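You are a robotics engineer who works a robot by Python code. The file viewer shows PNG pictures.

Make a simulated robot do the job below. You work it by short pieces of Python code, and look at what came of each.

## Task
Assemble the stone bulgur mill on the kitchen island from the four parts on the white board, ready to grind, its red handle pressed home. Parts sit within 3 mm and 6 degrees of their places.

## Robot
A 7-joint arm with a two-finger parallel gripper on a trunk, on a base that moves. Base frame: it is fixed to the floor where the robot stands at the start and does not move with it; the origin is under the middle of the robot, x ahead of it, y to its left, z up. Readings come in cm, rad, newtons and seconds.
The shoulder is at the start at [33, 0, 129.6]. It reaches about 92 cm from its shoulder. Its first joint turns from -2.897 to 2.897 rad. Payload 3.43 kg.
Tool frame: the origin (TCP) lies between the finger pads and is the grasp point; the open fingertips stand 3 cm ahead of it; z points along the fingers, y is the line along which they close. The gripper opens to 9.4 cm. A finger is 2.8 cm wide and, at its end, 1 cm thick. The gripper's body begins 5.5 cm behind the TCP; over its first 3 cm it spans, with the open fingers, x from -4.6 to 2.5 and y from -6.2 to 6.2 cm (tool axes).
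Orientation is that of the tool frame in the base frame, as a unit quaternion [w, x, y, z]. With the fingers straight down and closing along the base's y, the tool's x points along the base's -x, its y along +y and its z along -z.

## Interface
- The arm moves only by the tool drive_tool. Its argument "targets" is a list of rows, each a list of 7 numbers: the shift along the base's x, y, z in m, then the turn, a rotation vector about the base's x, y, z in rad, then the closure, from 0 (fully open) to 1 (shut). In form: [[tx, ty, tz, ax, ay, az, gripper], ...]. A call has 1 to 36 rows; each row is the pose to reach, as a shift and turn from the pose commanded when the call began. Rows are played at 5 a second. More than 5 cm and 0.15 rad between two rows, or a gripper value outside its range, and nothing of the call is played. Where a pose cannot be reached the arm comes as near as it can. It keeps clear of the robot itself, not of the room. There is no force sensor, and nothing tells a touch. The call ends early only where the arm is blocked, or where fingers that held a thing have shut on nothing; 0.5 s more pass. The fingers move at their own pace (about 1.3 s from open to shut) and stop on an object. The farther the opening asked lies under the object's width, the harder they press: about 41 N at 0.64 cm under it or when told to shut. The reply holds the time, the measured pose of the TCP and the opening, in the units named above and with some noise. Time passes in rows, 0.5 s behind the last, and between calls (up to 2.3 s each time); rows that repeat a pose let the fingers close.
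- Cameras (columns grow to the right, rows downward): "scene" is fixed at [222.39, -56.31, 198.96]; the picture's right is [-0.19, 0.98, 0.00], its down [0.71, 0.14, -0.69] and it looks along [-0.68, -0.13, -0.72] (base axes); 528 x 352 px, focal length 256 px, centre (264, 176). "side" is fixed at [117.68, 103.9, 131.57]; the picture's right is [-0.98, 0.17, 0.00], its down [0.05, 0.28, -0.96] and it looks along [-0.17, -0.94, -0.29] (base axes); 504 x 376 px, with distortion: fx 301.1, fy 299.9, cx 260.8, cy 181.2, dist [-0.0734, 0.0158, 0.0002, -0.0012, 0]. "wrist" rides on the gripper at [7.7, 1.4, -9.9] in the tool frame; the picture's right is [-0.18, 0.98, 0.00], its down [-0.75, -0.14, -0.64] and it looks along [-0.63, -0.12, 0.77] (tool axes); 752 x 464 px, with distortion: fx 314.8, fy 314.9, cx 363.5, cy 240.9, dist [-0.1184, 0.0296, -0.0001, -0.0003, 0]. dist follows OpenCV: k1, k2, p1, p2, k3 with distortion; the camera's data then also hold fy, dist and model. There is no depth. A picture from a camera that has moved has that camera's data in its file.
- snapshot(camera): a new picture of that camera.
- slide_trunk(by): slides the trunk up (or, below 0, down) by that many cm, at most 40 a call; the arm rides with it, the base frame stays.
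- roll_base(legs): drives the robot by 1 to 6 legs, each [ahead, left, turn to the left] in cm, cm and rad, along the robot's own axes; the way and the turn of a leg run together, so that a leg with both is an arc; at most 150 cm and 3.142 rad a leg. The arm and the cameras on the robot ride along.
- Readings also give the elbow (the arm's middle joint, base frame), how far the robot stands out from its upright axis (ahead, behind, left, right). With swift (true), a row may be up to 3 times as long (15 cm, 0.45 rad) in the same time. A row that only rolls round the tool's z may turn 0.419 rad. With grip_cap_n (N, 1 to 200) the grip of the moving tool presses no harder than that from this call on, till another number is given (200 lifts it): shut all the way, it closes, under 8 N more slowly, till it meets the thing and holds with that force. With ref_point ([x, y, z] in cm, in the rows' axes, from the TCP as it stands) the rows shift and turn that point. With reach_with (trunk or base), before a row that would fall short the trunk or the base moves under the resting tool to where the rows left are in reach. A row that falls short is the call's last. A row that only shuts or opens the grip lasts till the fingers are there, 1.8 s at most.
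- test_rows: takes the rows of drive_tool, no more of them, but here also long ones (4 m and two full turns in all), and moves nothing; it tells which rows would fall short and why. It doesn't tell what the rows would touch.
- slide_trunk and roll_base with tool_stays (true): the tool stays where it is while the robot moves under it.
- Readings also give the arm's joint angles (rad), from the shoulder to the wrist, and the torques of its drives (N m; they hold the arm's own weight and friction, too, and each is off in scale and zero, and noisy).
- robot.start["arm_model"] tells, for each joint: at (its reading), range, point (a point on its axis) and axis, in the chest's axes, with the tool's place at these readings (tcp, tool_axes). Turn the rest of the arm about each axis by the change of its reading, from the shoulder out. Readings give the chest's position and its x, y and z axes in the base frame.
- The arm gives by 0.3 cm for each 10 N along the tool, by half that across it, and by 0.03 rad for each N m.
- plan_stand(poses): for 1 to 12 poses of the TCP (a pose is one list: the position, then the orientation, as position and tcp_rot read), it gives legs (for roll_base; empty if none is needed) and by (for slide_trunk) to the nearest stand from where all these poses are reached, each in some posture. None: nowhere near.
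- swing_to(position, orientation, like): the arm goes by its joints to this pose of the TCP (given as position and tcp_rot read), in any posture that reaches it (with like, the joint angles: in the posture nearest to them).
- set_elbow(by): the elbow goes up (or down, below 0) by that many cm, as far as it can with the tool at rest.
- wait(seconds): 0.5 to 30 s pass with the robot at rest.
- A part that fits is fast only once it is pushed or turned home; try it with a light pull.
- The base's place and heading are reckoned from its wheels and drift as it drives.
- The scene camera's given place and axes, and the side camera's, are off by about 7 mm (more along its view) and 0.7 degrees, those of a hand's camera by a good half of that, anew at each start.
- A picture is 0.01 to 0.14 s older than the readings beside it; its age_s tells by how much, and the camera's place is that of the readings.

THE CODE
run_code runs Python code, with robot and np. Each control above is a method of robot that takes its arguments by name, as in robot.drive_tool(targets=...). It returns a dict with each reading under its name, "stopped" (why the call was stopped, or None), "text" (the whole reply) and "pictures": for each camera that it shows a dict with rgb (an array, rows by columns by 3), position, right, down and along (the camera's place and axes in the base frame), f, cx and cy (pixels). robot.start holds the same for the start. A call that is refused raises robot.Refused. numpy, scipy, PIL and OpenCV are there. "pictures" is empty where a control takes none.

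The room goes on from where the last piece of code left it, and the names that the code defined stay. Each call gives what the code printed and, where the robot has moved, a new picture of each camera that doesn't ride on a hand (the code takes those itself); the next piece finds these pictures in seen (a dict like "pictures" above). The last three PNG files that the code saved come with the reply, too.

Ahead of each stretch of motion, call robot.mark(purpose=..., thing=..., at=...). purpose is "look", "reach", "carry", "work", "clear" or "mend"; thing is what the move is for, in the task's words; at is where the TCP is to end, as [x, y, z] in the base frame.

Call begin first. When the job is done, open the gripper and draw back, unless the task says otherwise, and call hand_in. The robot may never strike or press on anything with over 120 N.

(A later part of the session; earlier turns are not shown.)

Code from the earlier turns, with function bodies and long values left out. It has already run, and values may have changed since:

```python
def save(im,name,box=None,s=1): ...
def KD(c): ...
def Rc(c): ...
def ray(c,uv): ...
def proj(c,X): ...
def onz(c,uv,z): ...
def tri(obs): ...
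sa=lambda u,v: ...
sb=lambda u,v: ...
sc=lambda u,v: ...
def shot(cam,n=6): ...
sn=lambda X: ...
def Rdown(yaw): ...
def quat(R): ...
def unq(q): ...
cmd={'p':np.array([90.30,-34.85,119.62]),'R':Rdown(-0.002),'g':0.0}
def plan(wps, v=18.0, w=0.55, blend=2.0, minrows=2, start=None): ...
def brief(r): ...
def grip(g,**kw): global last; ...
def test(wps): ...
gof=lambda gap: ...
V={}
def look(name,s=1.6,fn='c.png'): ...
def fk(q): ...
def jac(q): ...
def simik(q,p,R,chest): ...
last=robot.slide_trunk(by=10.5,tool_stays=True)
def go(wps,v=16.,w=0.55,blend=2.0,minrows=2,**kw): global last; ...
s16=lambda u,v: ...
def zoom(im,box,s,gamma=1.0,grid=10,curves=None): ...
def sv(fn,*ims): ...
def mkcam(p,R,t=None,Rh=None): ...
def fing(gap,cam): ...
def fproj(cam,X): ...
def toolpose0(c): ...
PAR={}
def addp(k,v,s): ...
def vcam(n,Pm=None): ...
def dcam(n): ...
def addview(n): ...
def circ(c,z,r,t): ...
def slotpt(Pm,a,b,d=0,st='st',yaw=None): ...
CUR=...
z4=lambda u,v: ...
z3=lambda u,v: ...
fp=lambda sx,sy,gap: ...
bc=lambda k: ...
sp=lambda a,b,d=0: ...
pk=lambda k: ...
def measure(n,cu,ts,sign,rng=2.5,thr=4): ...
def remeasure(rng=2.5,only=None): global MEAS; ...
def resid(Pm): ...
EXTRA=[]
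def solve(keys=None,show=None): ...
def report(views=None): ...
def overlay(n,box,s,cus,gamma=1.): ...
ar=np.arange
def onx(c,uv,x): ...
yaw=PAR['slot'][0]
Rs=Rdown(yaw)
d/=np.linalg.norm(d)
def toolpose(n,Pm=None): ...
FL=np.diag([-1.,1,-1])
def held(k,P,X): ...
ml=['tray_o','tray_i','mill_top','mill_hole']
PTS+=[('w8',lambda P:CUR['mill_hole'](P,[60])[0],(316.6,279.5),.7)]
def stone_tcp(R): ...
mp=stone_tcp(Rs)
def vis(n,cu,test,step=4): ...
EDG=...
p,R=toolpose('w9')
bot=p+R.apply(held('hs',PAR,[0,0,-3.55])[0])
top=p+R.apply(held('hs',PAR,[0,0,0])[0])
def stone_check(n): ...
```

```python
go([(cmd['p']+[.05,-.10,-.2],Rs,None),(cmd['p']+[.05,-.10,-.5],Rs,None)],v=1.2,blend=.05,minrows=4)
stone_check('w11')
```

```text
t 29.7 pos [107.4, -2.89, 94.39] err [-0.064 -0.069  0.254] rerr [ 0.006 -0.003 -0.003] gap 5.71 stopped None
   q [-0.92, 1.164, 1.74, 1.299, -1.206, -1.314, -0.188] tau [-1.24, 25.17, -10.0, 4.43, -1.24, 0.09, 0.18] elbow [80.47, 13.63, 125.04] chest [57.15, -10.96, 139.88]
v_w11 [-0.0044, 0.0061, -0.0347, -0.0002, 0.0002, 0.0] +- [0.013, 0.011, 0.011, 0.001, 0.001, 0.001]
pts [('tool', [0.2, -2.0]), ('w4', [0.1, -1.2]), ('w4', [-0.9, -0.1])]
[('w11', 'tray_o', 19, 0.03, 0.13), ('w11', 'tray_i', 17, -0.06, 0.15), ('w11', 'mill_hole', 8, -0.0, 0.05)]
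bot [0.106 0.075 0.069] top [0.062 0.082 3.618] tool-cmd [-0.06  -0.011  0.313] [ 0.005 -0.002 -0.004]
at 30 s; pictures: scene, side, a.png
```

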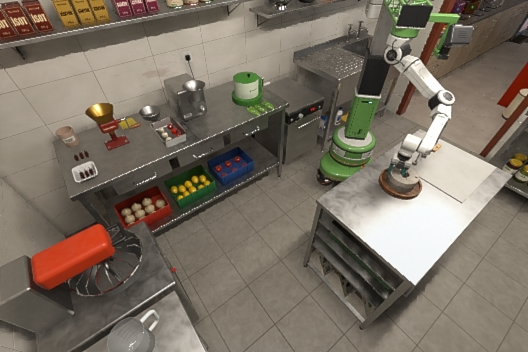

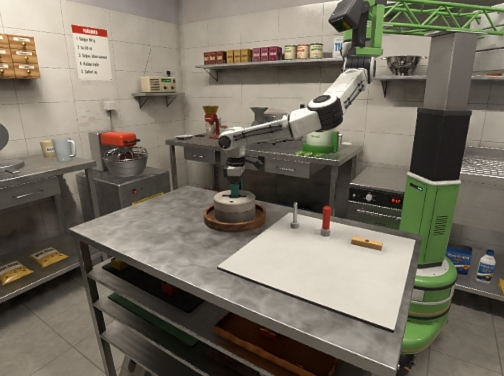

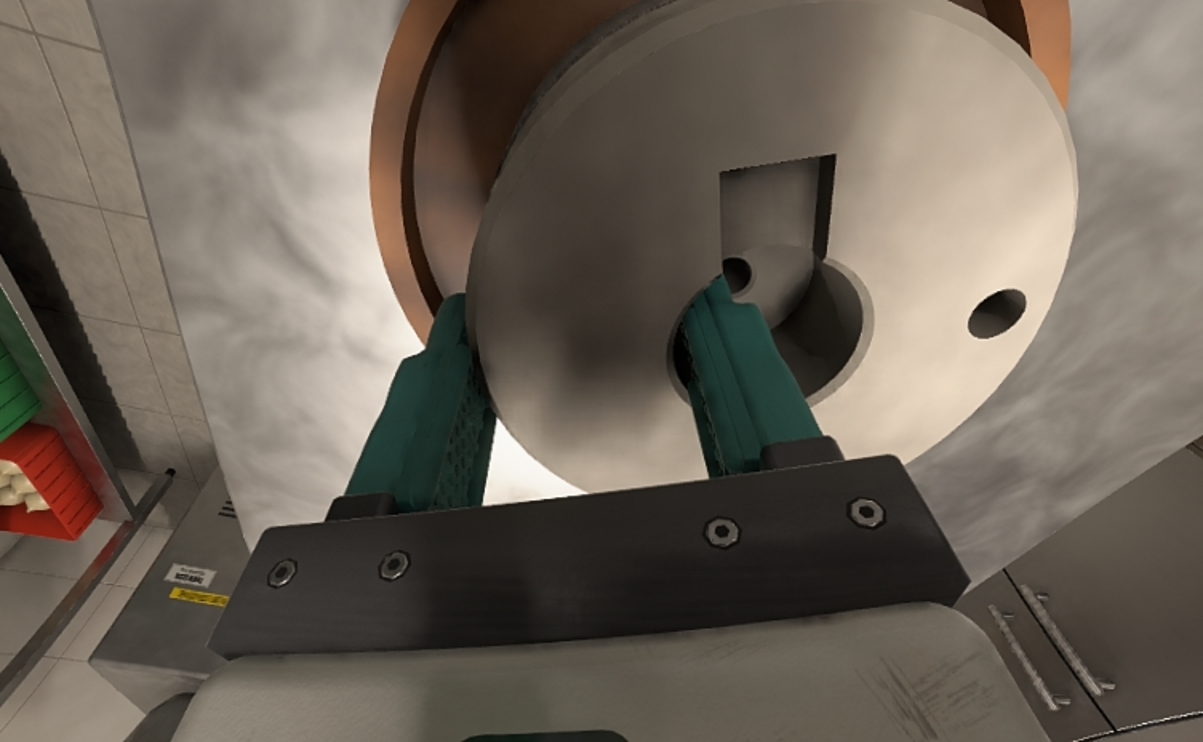

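```python
robot.mark(purpose='clear',thing='upper stone of the mill',at=(cmd['p']+[0,0,5.5]).tolist())
grip(gof(7.4))
go([(cmd['p']+[0,0,5.5],Rs,None)],v=8)
look('w12',fn='a.png')
pg=np.array([89.22,13.68,PAR['pin'][2]+3-1.85])
robot.mark(purpose='reach',thing='steel pin of the mill',at=pg.tolist())
go([(pg+[1.5,-1.5,5],Rs,gof(3.2)),(pg+[0,0,3.0],Rs,None)],v=15,blend=1.2)
look('w13',fn='b.png')
```

```text
t 30.6 pos [107.42, -2.64, 94.22] err [-0.044  0.181  0.084] rerr [ 0.006 -0.001 -0.005] gap 7.39 stopped None
   q [-0.918, 1.169, 1.754, 1.288, -1.218, -1.299, -0.182] tau [-0.34, 22.46, -6.5, 3.39, -0.89, 0.03, 0.01] elbow [80.52, 13.75, 125.0] chest [57.13, -10.87, 139.95]
t 32.2 pos [107.38, -2.82, 99.64] err [-0.084  0.001  0.004] rerr [ 0.006 -0.001 -0.005] gap 7.39 stopped None
   q [-0.941, 1.248, 1.717, 1.391, -1.271, -1.379, -0.229] tau [-0.17, 22.74, -7.23, 2.78, -0.96, -0.05, -0.01] elbow [80.76, 15.05, 127.35] chest [57.15, -11.01, 139.92]
t 35.0 pos [89.29, 13.49, 99.25] err [ 0.07  -0.19   0.271] rerr [-0.002  0.002 -0.003] gap 3.12 stopped None
   q [-1.599, 1.318, 1.906, 1.784, -1.243, -1.312, 0.003] tau [0.23, 19.49, -7.03, 2.79, -0.94, -0.08, -0.02] elbow [59.72, 24.9, 129.31] chest [57.14, -11.0, 139.93]
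at 35 s; pictures: scene, side, a.png, b.png
```

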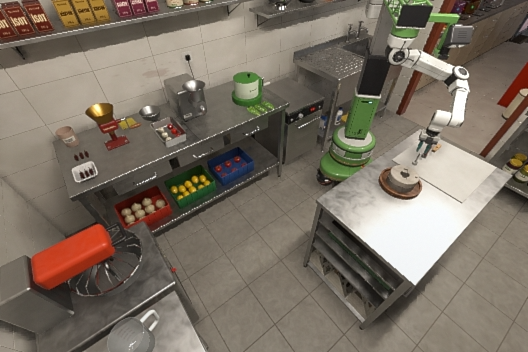

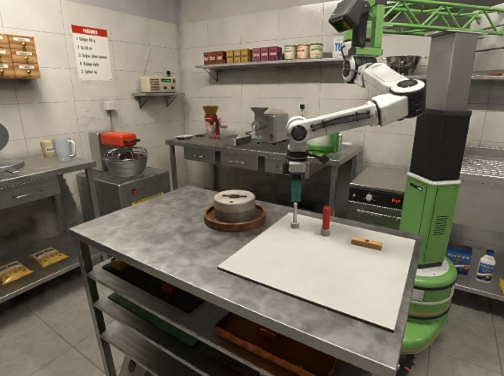

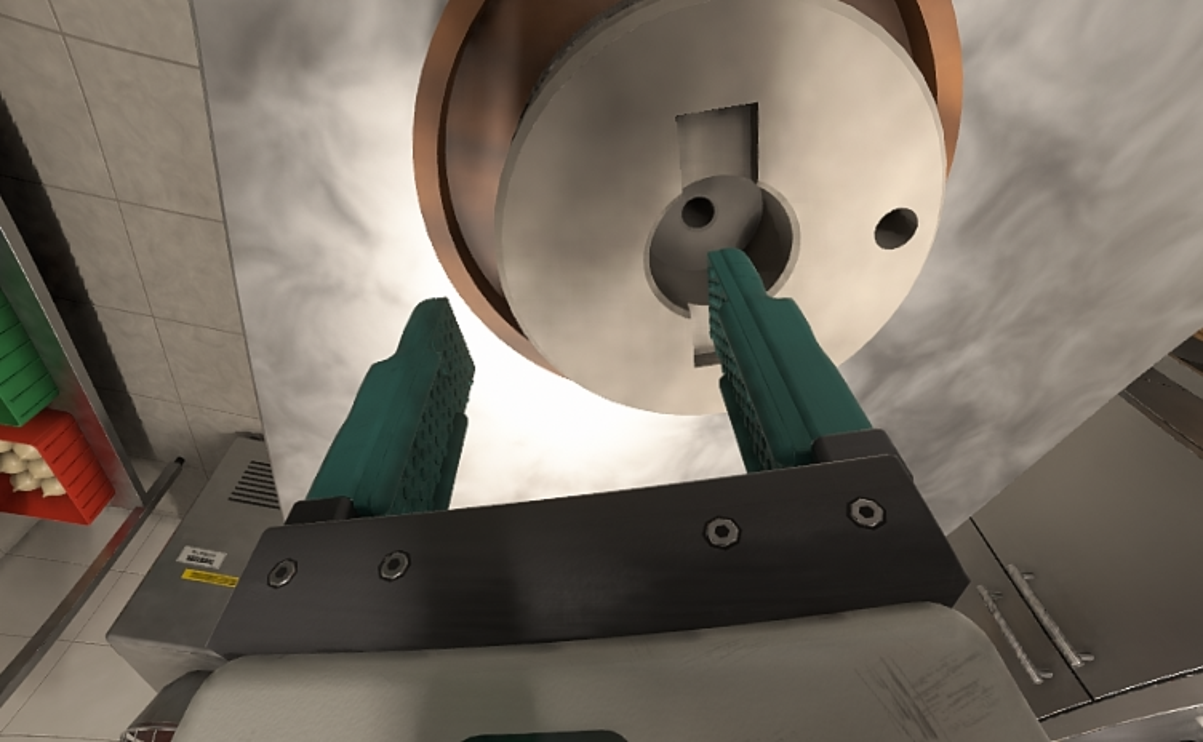

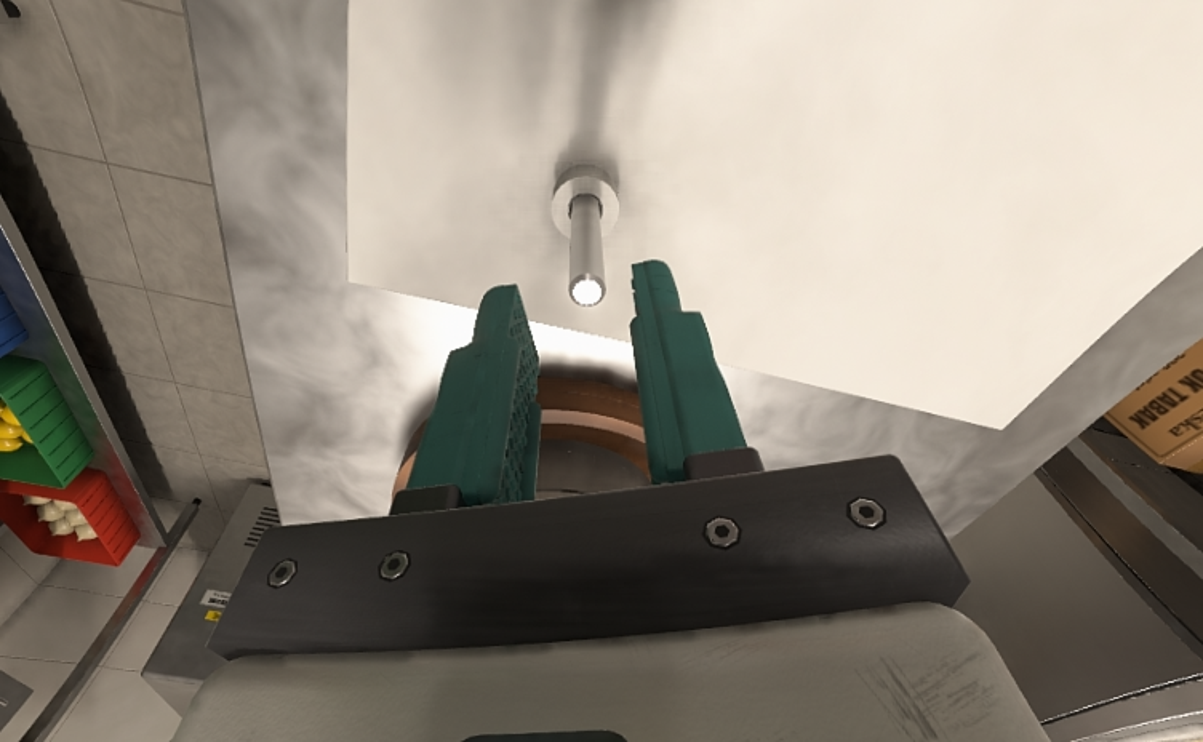

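```python
print(V['w13']['position'],robot.snapshot(camera='wrist')['pictures']['wrist']['position'])
q=shot('wrist');print(np.abs(q['rgb'].astype(int)-V['w13']['rgb'])[100:200,340:400].max())
addview('w12');addview('w13')
addp('s2',[108.77,1.71,94.2,yaw],np.array([.5,.5,.3,.05]));addp('hh2',PAR['hh'][:2]-PAR['st'][:2]+[108.77,1.71],.5)
CUR.update(s2_sh=lambda P,t:circ(P['s2'],P['s2'][2]-P['stR'][2],P['stR'][0],t),s2_top=lambda P,t:circ(P['s2'],P['s2'][2],P['stR'][1],t),
 s2_eye=lambda P,t:circ(P['s2'],P['s2'][2]-P['eye'][2],P['eye'][0],t),s2_eyef=lambda P,t:circ(P['s2'],P['s2'][2]-P['slot'][3],P['eye'][0],t),
 s2_eyeb=lambda P,t:circ(P['s2'],P['s2'][2]+P['zb'][0]+P['stbz'][1]-P['st'][2],P['eye'][0],t),hh2=lambda P,t:circ(P['hh2'],P['s2'][2],P['hh'][2],t))
EXTRA.append(lambda P:((P['s2'][2]-P['mill'][2])-(P['st'][2]-P['zb'][0]))/.02)
sp2=lambda a,b,d=0:(lambda P:slotpt(P,a,b,d,'s2',P['s2'][3]))
PTS+=[('w12',sp2(-1,-1),s16(676,115.5),.6),('w12',sp2(-1,1),s16(759.5,102),.6),('w12',sp2(1,-1),s16(694,367.5),.6),('w13',pk('pin'),s16(587.5,292),.6),('w13',bc('bc2'),s16(1003,430),.8),('w13',bc('bc1'),s16(348,282),.8)]
EDG+=[('w12','tray_o',vis('w12','tray_o',lambda u,v:(u<330 and 5<v<225) or (u>580 and 5<v<90)),1),('w12','tray_i',vis('w12','tray_i',lambda u,v:(u<325 and 5<v<205) or (u>560 and 4<v<50)),1),('w12','mill_hole',ar(-40,130,15),1),
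('w12','s2_sh',np.r_[ar(45,85,8),ar(310,345,8)],0),('w12','s2_sh',np.r_[ar(95,150,8),ar(245,295,8)],-1),('w12','s2_eye',np.r_[ar(55,125,10),ar(265,315,10)],1),('w12','s2_eyeb',ar(60,115,10),-1),('w12','s2_eyef',ar(140,190,10),1),('w12','hh2',ar(0,360,20),1),
('w13','col_o',ar(100,240,12),-1),('w13','col_i',ar(60,280,15),1),('w13','tray_o',vis('w13','tray_o',lambda u,v:342<u<398 and v<280),-1)]
for it in range(2):
    remeasure(2.5 if it==0 else 1.5,only=['w12','w13']);solve(['v_w12','v_w13','s2','hh2'])
solve(show=['he','mill','s2','hh2','mh','pin','col','zb','v_w12','v_w13']);report(['w12','w13'])
def where(n):
    p,R=toolpose(n);print('tool-cmd',p-V[n]['cp'],(R*V[n]['cR'].inv()).as_rotvec());return p,R
p,R=where('w13');print(R.inv().apply(PAR['pin']-p))
sl2=['s2_sh','s2_eye','s2_eyeb','hh2','mill_hole','tray_o','tray_i']
sv('a.png',overlay('w12',(250,0,610,270),3,sl2))
```

```text
[ 82.03  16.96 109.3 ] [ 82.03  16.96 109.3 ]
5
he [0.1998, 0.0372, 0.153, -0.0017, -0.0053, 0.0001] +- [0.062, 0.022, 0.101, 0.001, 0.001, 0.001]
zb [85.8623] +- [0.106]
mill [108.6826, 1.6279, 90.6855] +- [0.058, 0.033, 0.101]
pin [89.214, 13.6644, 94.8728] +- [0.062, 0.038, 0.103]
col [89.2616, 13.6531, 87.6593, 1.4711, 0.759] +- [0.06, 0.034, 0.101, 0.007, 0.005]
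mh [0.6287, 0.1132, 0.8] +- [0.005, 0.015, 0.1]
v_w12 [0.0018, -0.0225, -0.0067, 0.0002, -0.0007, -0.0] +- [0.024, 0.023, 0.022, 0.001, 0.001, 0.001]
v_w13 [-0.0046, 0.0383, -0.0204, 0.0004, -0.0003, -0.001] +- [0.025, 0.026, 0.034, 0.001, 0.001, 0.001]
s2 [108.75, 1.6969, 94.2625, -0.2768] +- [0.059, 0.033, 0.103, 0.004]
hh2 [110.3324, 7.3083] +- [0.061, 0.037]
pts [('tool', [0.2, -2.0]), ('w4', [0.3, -0.8]), ('w4', [-0.8, -0.1]), ('w5', [-0.1, 1.6]), ('w7', [0.7, 1.4])]
[('w12', 'tray_o', 28, 0.02, 0.14), ('w12', 'tray_i', 25, -0.03, 0.14), ('w12', 'mill_hole', 12, 0.01, 0.07), ('w12', 's2_sh', 8, 0.19, 0.2), ('w12', 's2_sh', 10, -0.06, 0.1), ('w12', 's2_eye', 12, -0.09, 0.1), ('w12', 's2_eyeb', 4, -0.07, 0.23), ('w12', 's2_eyef', 4, 0.08, 0.05), ('w12', 'hh2', 18, -0.0, 0.09), ('w13', 'col_o', 12, 0.02, 0.19), ('w13', 'col_i', 15, -0.01, 0.3), ('w13', 'tray_o', 7, -0.04, 0.13)]
tool-cmd [-0.05  -0.148  0.311] [-0.     0.002 -0.004]
[-0.013  0.143  4.417]
at 35 s; pictures: a.png
```

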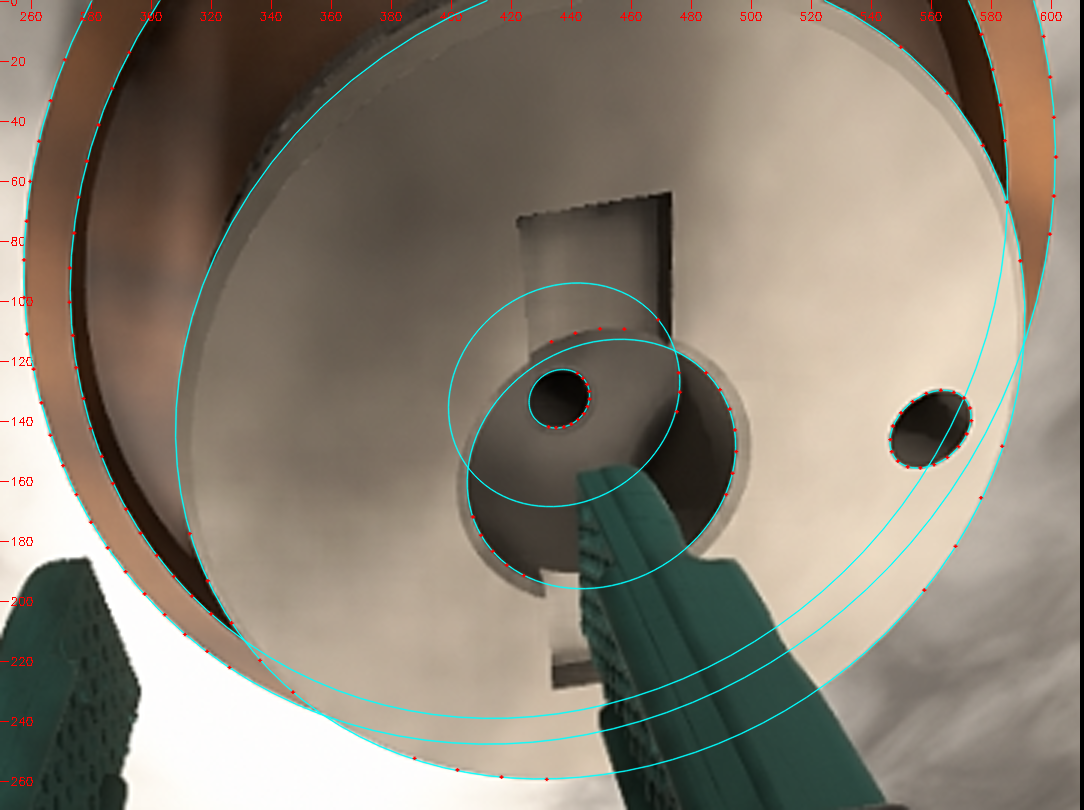

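```python
pg=np.array([89.23,13.70,PAR['pin'][2]+3-1.9])
go([(pg,Rs,None)],v=5)
grip(1.0)
look('w14',fn='a.png')
```

```text
t 36.6 pos [89.17, 13.62, 96.17] err [-0.06  -0.08   0.197] rerr [-0.002  0.002 -0.003] gap 3.12 stopped None
   q [-1.595, 1.269, 1.941, 1.73, -1.197, -1.276, 0.026] tau [-0.46, 19.42, -6.57, 3.54, -0.89, -0.04, -0.06] elbow [59.99, 24.23, 127.65] chest [57.14, -11.0, 139.94]
t 37.3 pos [89.2, 13.64, 96.18] err [-0.03  -0.06   0.207] rerr [-0.002  0.002 -0.003] gap 1.09 stopped None
   q [-1.595, 1.269, 1.939, 1.728, -1.199, -1.276, 0.028] tau [-0.04, 19.69, -6.77, 3.49, -0.95, 0.09, 0.05] elbow [59.99, 24.23, 127.65] chest [57.14, -11.0, 139.93]
at 37 s; pictures: scene, side, a.png
```

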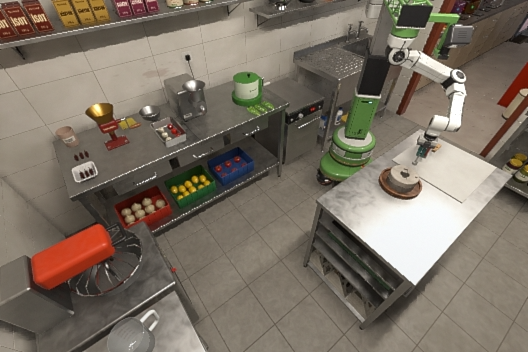

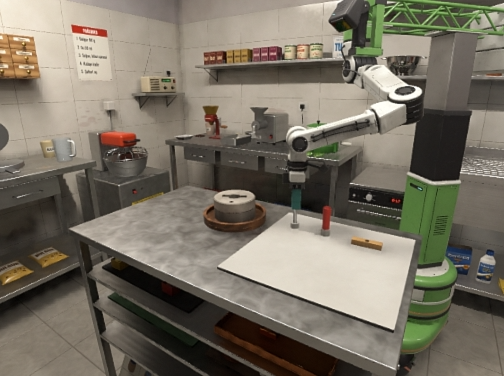

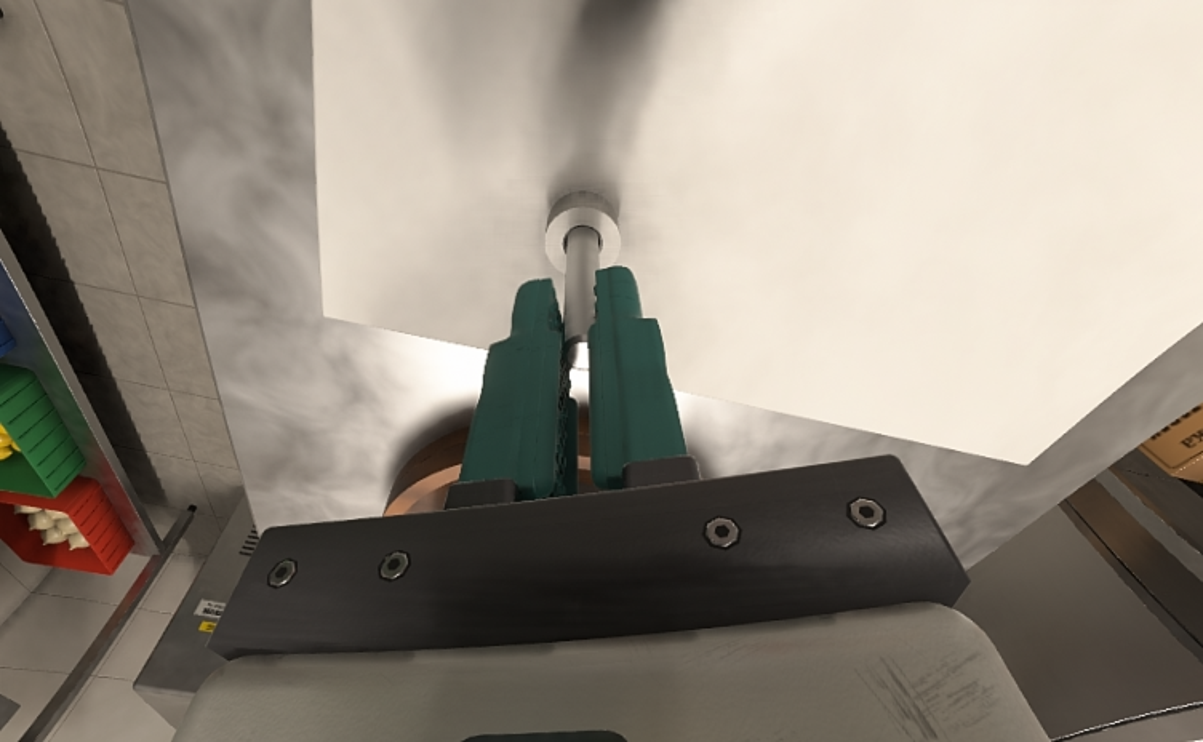

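```python
addview('w14')
EDG+=[('w14','col_o',ar(100,240,12),-1),('w14','col_i',ar(60,280,15),1)]
PTS+=[('w14',bc('bc2'),s16(1027,465),.8),('w14',bc('bc1'),s16(323,316),.8)]
for it in range(2): remeasure(2,only=['w14']);solve(['v_w14'])
p,R=where('w14');print('collar in tool',R.inv().apply(PAR['col'][:3]-p),'board',p[2]-PAR['zb'])
M=PAR['mill'].copy()
robot.mark(purpose='carry',thing='steel pin of the mill',at=(M+[0,0,7.3]).tolist())
a=cmd['p'].copy();b=np.array([M[0],M[1],106.5])
go([(a+[0,0,5.5],Rs,None),(np.r_[(a+.3*(b-a))[:2],106.6],Rs,None),(b,Rs,None),(M+[0,0,11.3],Rs,None)],v=12,blend=1.0)
look('w15',fn='a.png')
sv('b.png',zoom(V['w15']['rgb'],(325,110,410,240),7,.7),zoom(V['w14']['rgb'],(325,110,410,240),7,1))
sv('c.png',zoom(V['w15']['side']['rgb'],(195,145,280,240),9))
```

```text
tool-cmd [-0.147  0.016  0.199] [ 0.     0.003 -0.004]
collar in tool [-0.215 -0.005  8.512] board [10.309]
t 41.2 pos [108.7, 1.48, 102.11] err [ 0.017 -0.148  0.124] rerr [-0.001 -0.004 -0.003] gap 1.08 stopped None
   q [-0.981, 1.311, 1.71, 1.34, -1.342, -1.375, -0.127] tau [-0.27, 24.69, -7.65, 2.46, -0.93, -0.02, 0.01] elbow [79.88, 16.81, 129.61] chest [57.07, -10.92, 139.82]
at 41 s; pictures: scene, side, a.png, b.png, c.png
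```

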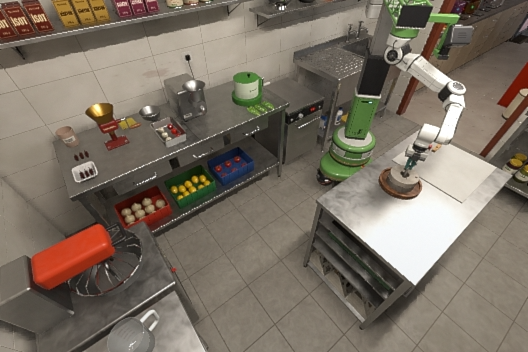

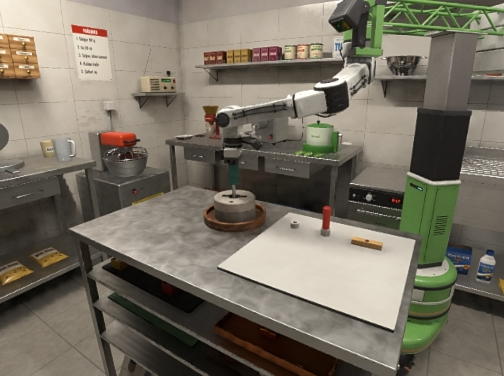

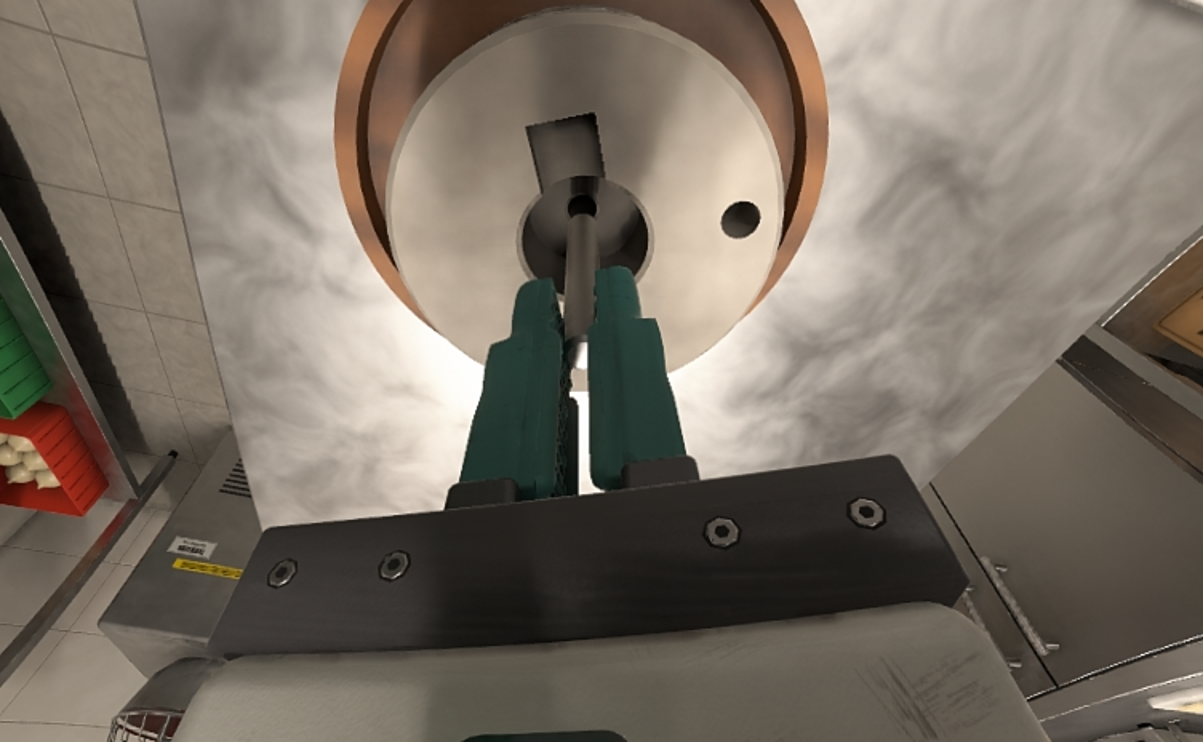

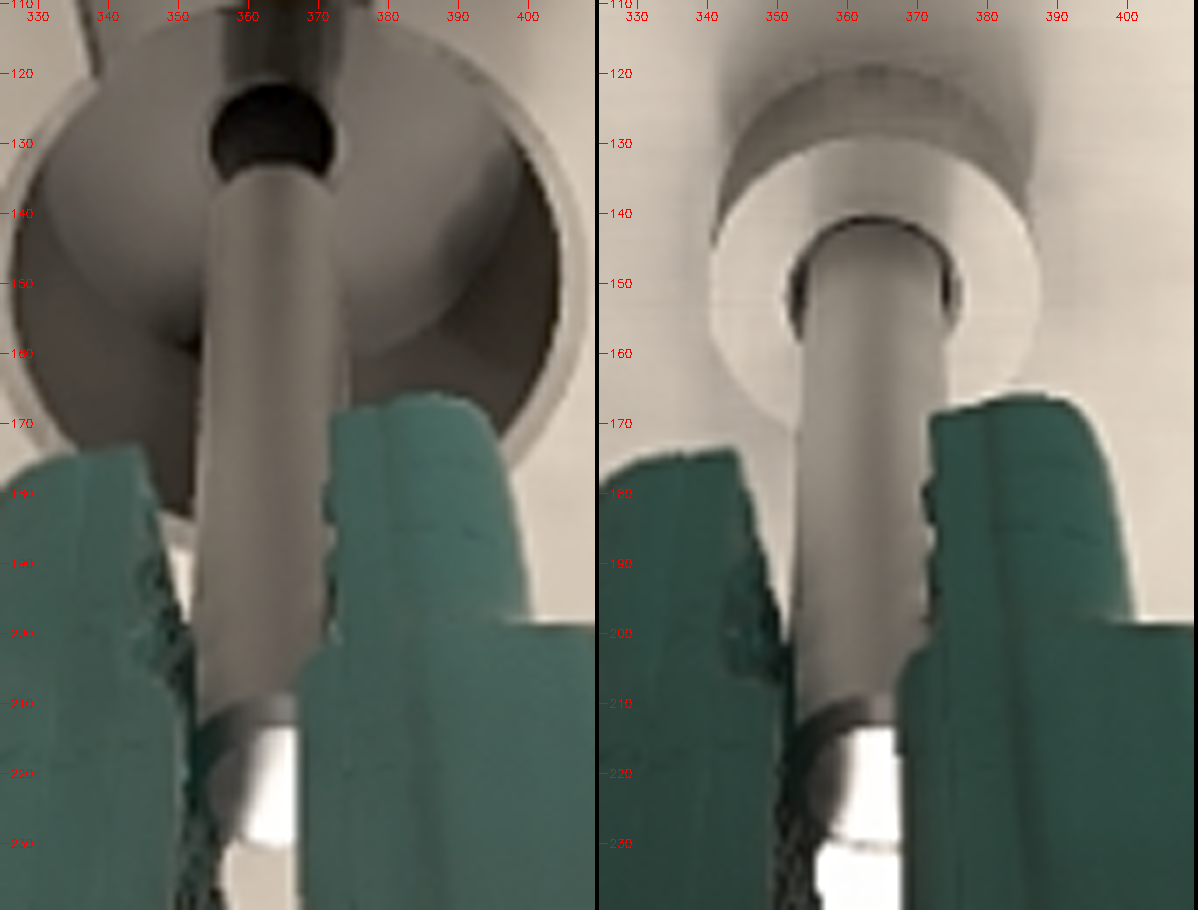

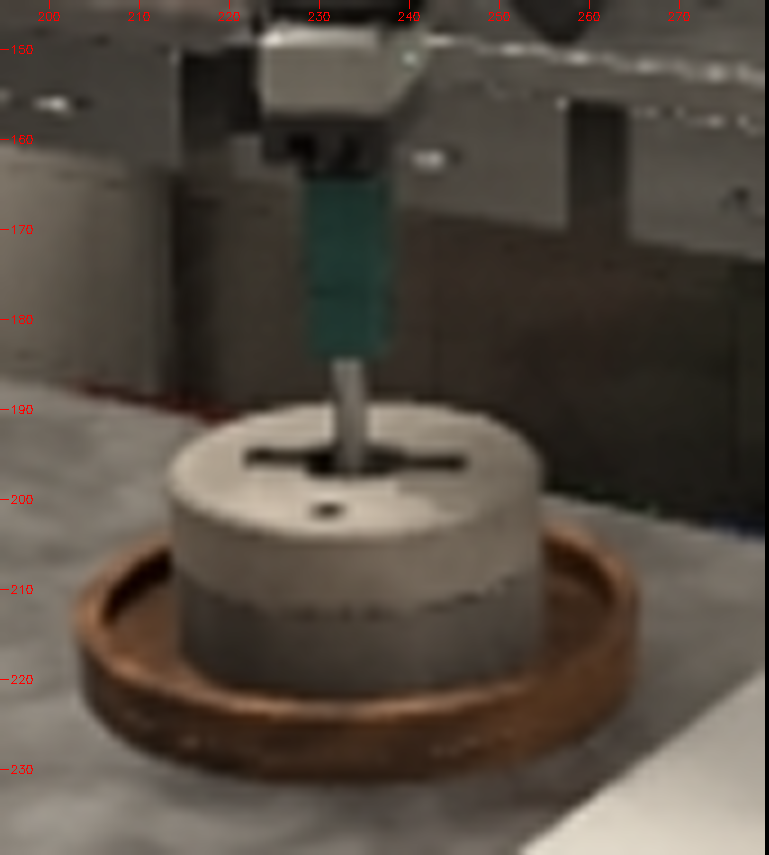

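```python
def mill_view(n,test=lambda u,v:True,extra=[]):
    addview(n)
    ok=lambda u,v:4<v and test(u,v)
    sub=lambda cu,ts:[t for t,q in zip(ts,fproj(vcam(n),CUR[cu](PAR,ts))) if ok(*q)]
    for cu,ts,sg in [('tray_o',np.r_[ar(30,130,5),ar(215,310,5)],1),('tray_i',np.r_[ar(45,130,5),ar(215,300,5)],1),('s2_sh',np.r_[ar(50,130,8),ar(220,295,8)],-1),('hh2',ar(0,360,20),1)]+extra:
        ts=sub(cu,ts)
        if len(ts): EDG.append((n,cu,ts,sg))
    for it in range(3): remeasure(3 if it<2 else 1.5,only=[n]);solve(['v_'+n],['v_'+n] if it==2 else None)
    report([n]);return where(n)
p,R=mill_view('w15',extra=[('mill_hole',ar(70,270,15),1),('s2_eye',np.r_[ar(60,120,10),ar(225,285,10)],1)])
addp('ptip',[-.2,0],.5);V['tool15']={'rgb':V['w15']['rgb']}
CUR['ptip']=lambda P,t:circ([0,0],0,.6,t)@FL+np.r_[P['ptip'],10.16]
EDG.append(('tool15','ptip',ar(130,250,12),-1))
for it in range(2): remeasure(2.5,only=['tool15']);solve(['ptip'],['ptip'])
tip=p+R.apply(np.r_[PAR['ptip'],10.31]);print('tip-hole',tip-PAR['mill'])
sv('a.png',overlay('w15',(200,0,530,260),3,sl2),overlay('tool15',(345,115,385,160),10,['ptip'],.7))
```

```text
v_w15 [-0.022, 0.0551, 0.0126, 0.0002, -0.0002, 0.0003] +- [0.013, 0.009, 0.008, 0.001, 0.001, 0.001]
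pts [('tool', [0.2, -2.0]), ('w4', [0.3, -0.8]), ('w4', [-0.8, -0.1]), ('w5', [-0.1, 1.6]), ('w7', [0.7, 1.4])]
[('w15', 'tray_o', 33, -0.05, 0.24), ('w15', 'tray_i', 23, -0.07, 0.11), ('w15', 's2_sh', 18, 0.08, 0.25), ('w15', 'hh2', 18, 0.03, 0.14), ('w15', 'mill_hole', 14, -0.06, 0.19), ('w15', 's2_eye', 12, 0.06, 0.11)]
tool-cmd [-0.054 -0.04   0.218] [ 0.002 -0.004 -0.003]
ptip [-0.2363, 0.0] +- [0.01, 0.018]
ptip [-0.2364, -0.0013] +- [0.01, 0.018]
tip-hole [ 0.215 -0.089  1.209]
at 41 s; pictures: a.png
```

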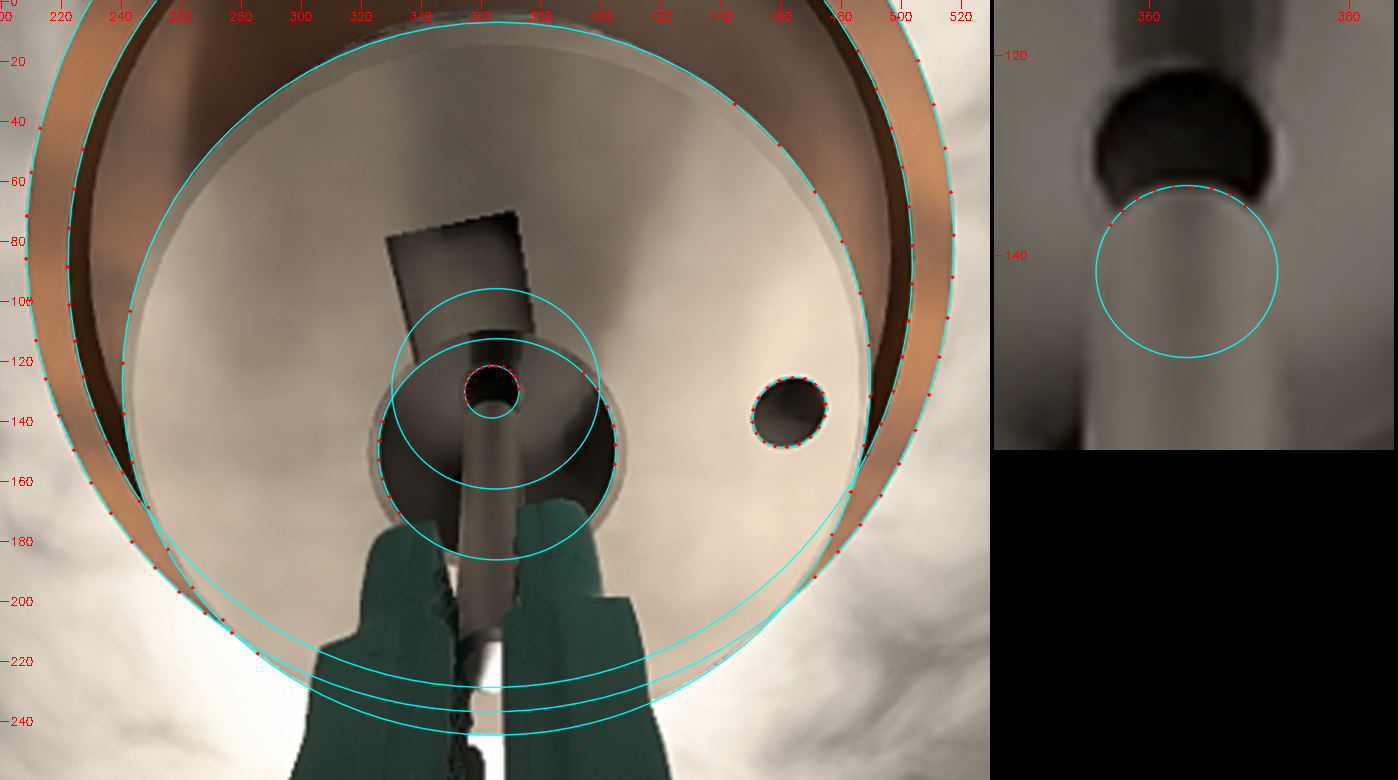

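```python
a=cmd['p']+[-.2,.075,0]
go([(a+[0,0,-.5],Rs,None),(a+[0,0,-1.9],Rs,None)],v=1.8,blend=.1)
look('w16',fn='a.png')
p,R=mill_view('w16');tip=p+R.apply(np.r_[PAR['ptip'],10.31]);print('tip-hole',tip-PAR['mill'])
sv('b.png',zoom(V['w16']['rgb'],(325,110,410,240),7,.7),zoom(V['w15']['rgb'],(325,110,410,240),7,.7))
```

```text
t 42.9 pos [108.46, 1.69, 100.22] err [-0.023 -0.013  0.134] rerr [-0.    -0.002 -0.003] gap 1.08 stopped None
   q [-0.981, 1.279, 1.723, 1.319, -1.319, -1.354, -0.115] tau [0.56, 23.65, -7.11, 1.9, -0.91, 0.05, 0.01] elbow [80.02, 16.36, 128.78] chest [57.07, -10.91, 139.82]
v_w16 [-0.0165, 0.0297, 0.104, 0.0008, -0.0007, 0.0] +- [0.013, 0.009, 0.008, 0.001, 0.001, 0.001]
pts [('tool', [0.2, -2.0]), ('w4', [0.3, -0.8]), ('w4', [-0.8, -0.1]), ('w5', [-0.1, 1.6]), ('w7', [0.7, 1.4])]
[('w16', 'tray_o', 30, -0.06, 0.28), ('w16', 'tray_i', 22, -0.06, 0.14), ('w16', 's2_sh', 16, 0.12, 0.27), ('w16', 'hh2', 18, 0.04, 0.15)]
tool-cmd [-0.065  0.027  0.275] [ 0.001 -0.003 -0.003]
tip-hole [-0.01   0.048 -0.634]
at 43 s; pictures: scene, side, a.png, b.png
```

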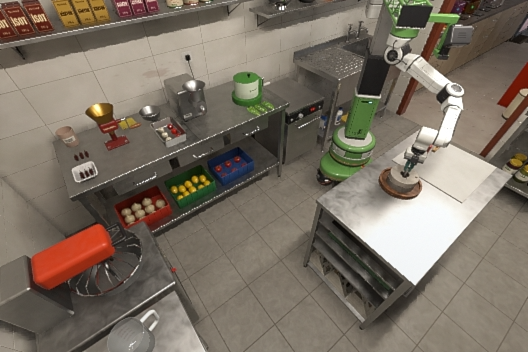

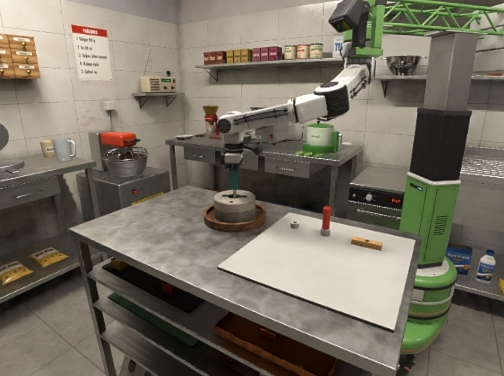

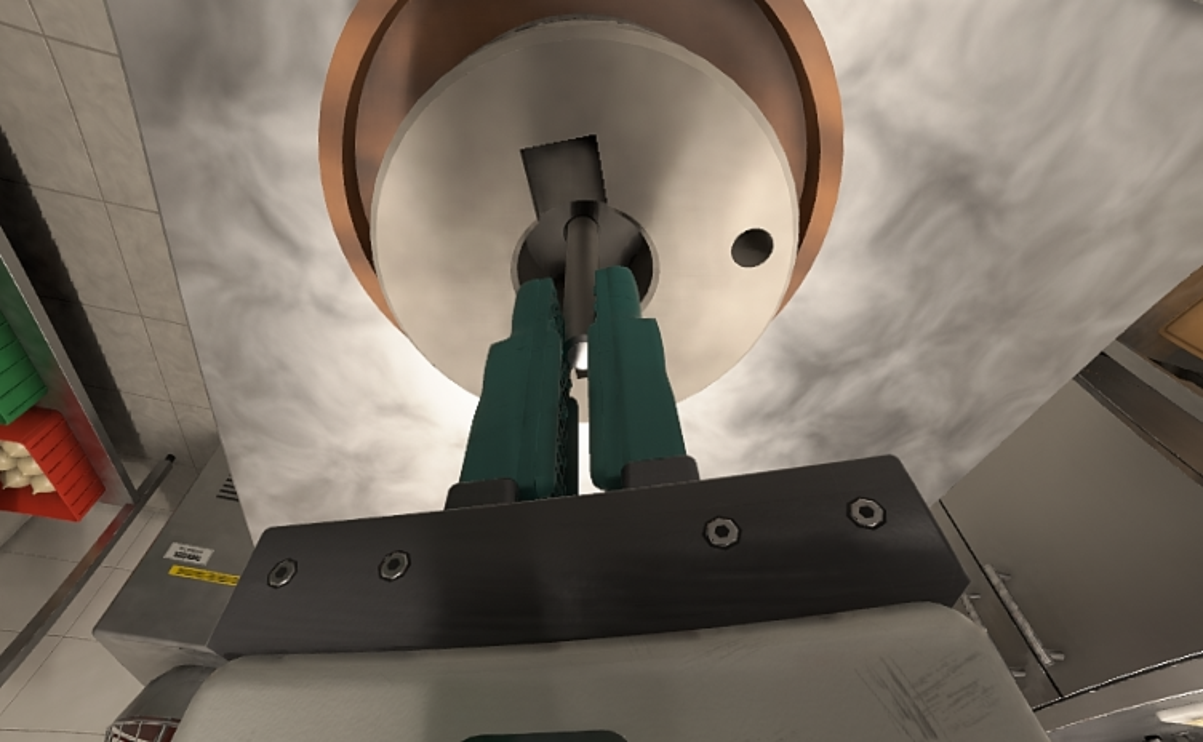

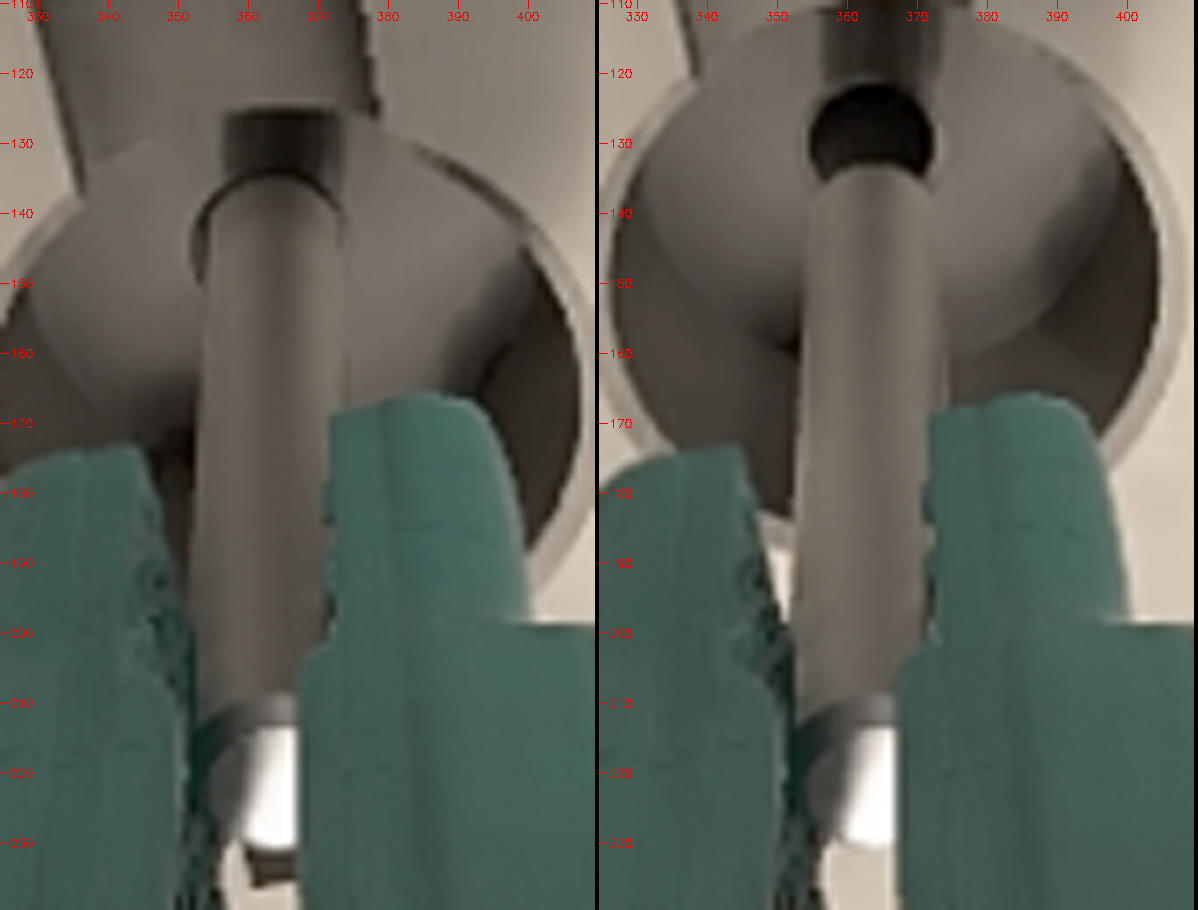

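```python
go([(cmd['p']+[.03,-.04,-2.55],Rs,None)],v=2.5)
look('w17',fn='a.png')
p,R=mill_view('w17');tip=p+R.apply(np.r_[PAR['ptip'],10.31]);print('tip-hole',tip-PAR['mill'])
sv('b.png',zoom(V['w17']['rgb'],(325,110,410,240),7,.7),zoom(V['w17']['side']['rgb'],(205,155,265,240),9))
```

```text
t 44.7 pos [108.46, 1.54, 98.0] err [-0.053 -0.123  0.464] rerr [-0.001 -0.004 -0.005] gap 1.08 stopped None
   q [-0.974, 1.241, 1.733, 1.281, -1.292, -1.325, -0.094] tau [-1.56, 19.72, -3.32, 2.05, -0.26, -0.18, -0.01] elbow [79.81, 15.75, 127.38] chest [57.05, -10.93, 139.84]
v_w17 [-0.0194, 0.1307, -0.0443, -0.0005, 0.0002, 0.0002] +- [0.011, 0.007, 0.007, 0.001, 0.001, 0.001]
pts [('tool', [0.2, -2.0]), ('w4', [0.3, -0.8]), ('w4', [-0.8, -0.1]), ('w5', [-0.1, 1.6]), ('w7', [0.7, 1.4])]
[('w17', 'tray_o', 25, -0.04, 0.13), ('w17', 'tray_i', 19, -0.09, 0.13), ('w17', 's2_sh', 13, 0.05, 0.29), ('w17', 'hh2', 18, -0.02, 0.17)]
tool-cmd [-0.102  0.04   0.409] [-0.002 -0.005 -0.004]
tip-hole [ 0.002 -0.009 -3.049]
at 45 s; pictures: scene, side, a.png, b.png
```

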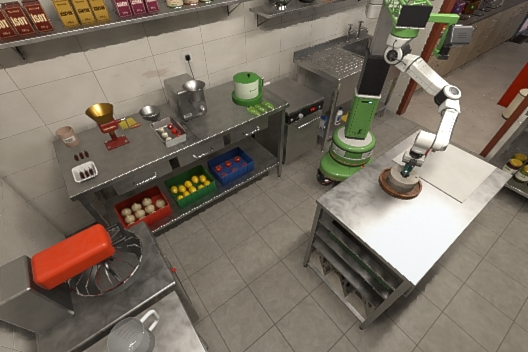

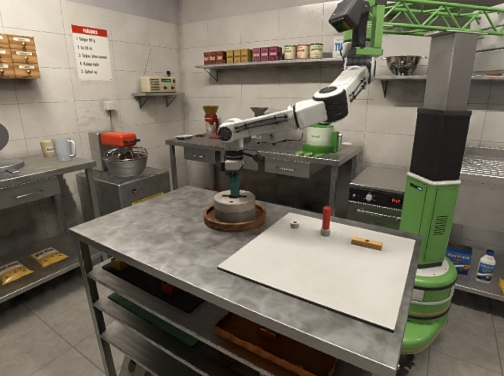

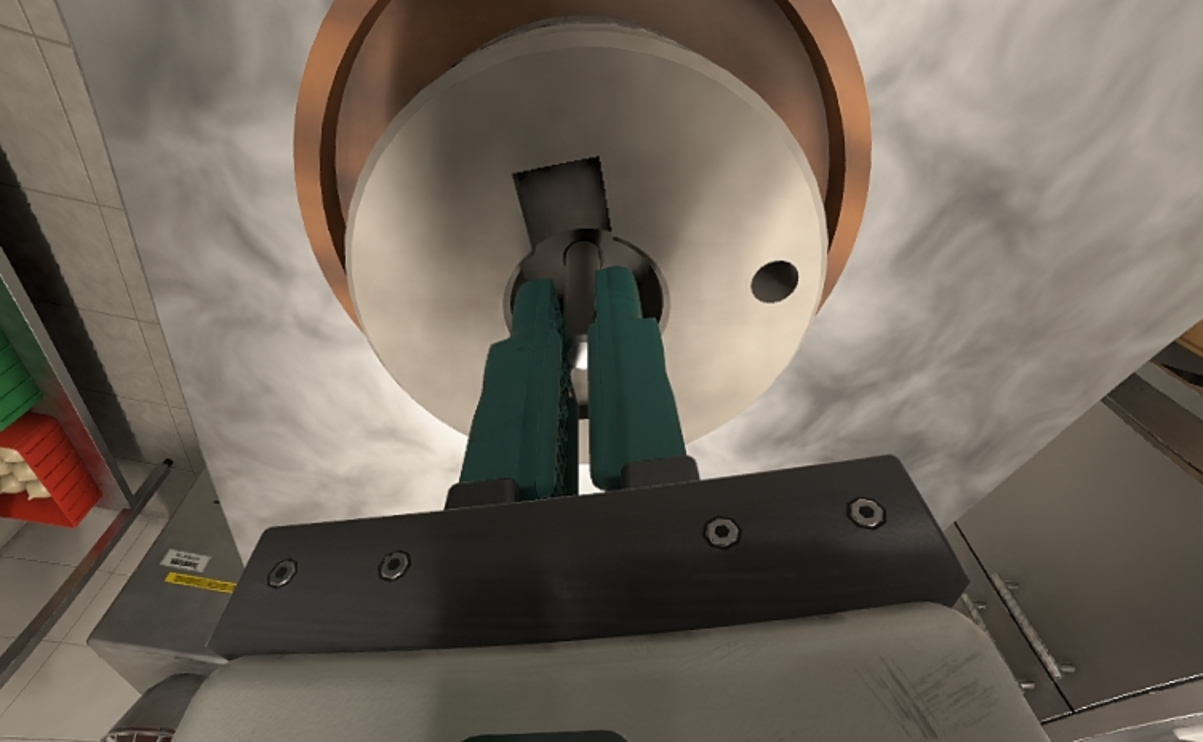

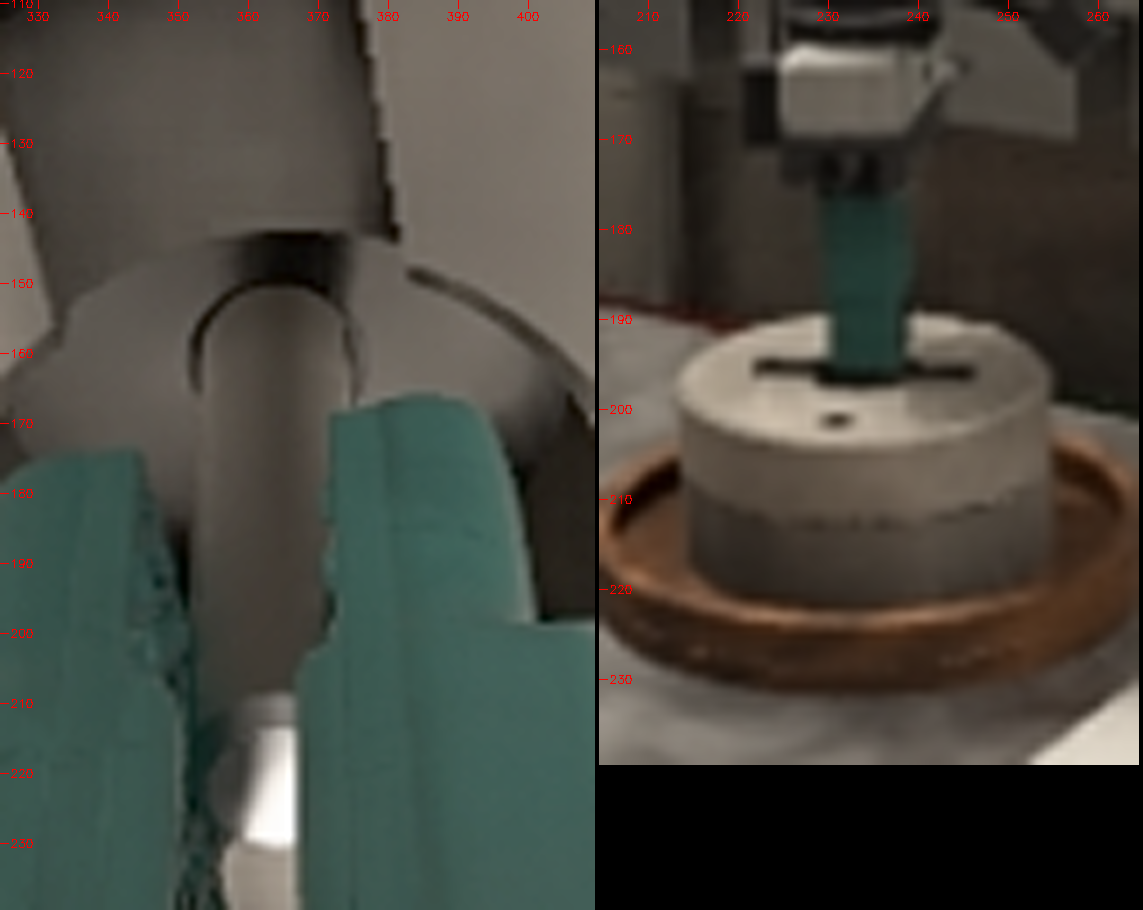

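```python
robot.mark(purpose='work',thing='steel pin of the mill',at=[float(x) for x in last['position']])
go([(cmd['p']+[0,0,-.45],Rs,None)],v=2)
look('w18',fn='a.png')
p,R=mill_view('w18');tip=p+R.apply(np.r_[PAR['ptip'],10.31]);print('tip-hole',tip-PAR['mill'])
sv('b.png',zoom(V['w18']['rgb'],(325,110,410,240),7,.7),zoom(V['w18']['side']['rgb'],(310,195,395,260),9))
```

```text
t 45.6 pos [108.45, 1.53, 98.0] err [-0.063 -0.133  0.914] rerr [-0.001 -0.004 -0.003] gap 1.08 stopped None
   q [-0.97, 1.25, 1.747, 1.278, -1.302, -1.312, -0.099] tau [1.04, 17.48, -1.04, 0.81, 0.02, 0.28, 0.02] elbow [80.05, 15.72, 127.66] chest [57.0, -11.01, 139.96]
v_w18 [-0.033, 0.1272, -0.0469, 0.0003, -0.0014, 0.0005] +- [0.011, 0.007, 0.007, 0.001, 0.001, 0.001]
pts [('tool', [0.2, -2.0]), ('w4', [0.3, -0.8]), ('w4', [-0.8, -0.1]), ('w5', [-0.1, 1.6]), ('w7', [0.7, 1.4])]
[('w18', 'tray_o', 25, -0.04, 0.14), ('w18', 'tray_i', 19, -0.1, 0.19), ('w18', 's2_sh', 13, 0.09, 0.28), ('w18', 'hh2', 18, 0.0, 0.16)]
tool-cmd [-0.126  0.031  0.857] [-0.    -0.007 -0.002]
tip-hole [-0.001 -0.003 -3.051]
at 46 s; pictures: scene, side, a.png, b.png
```

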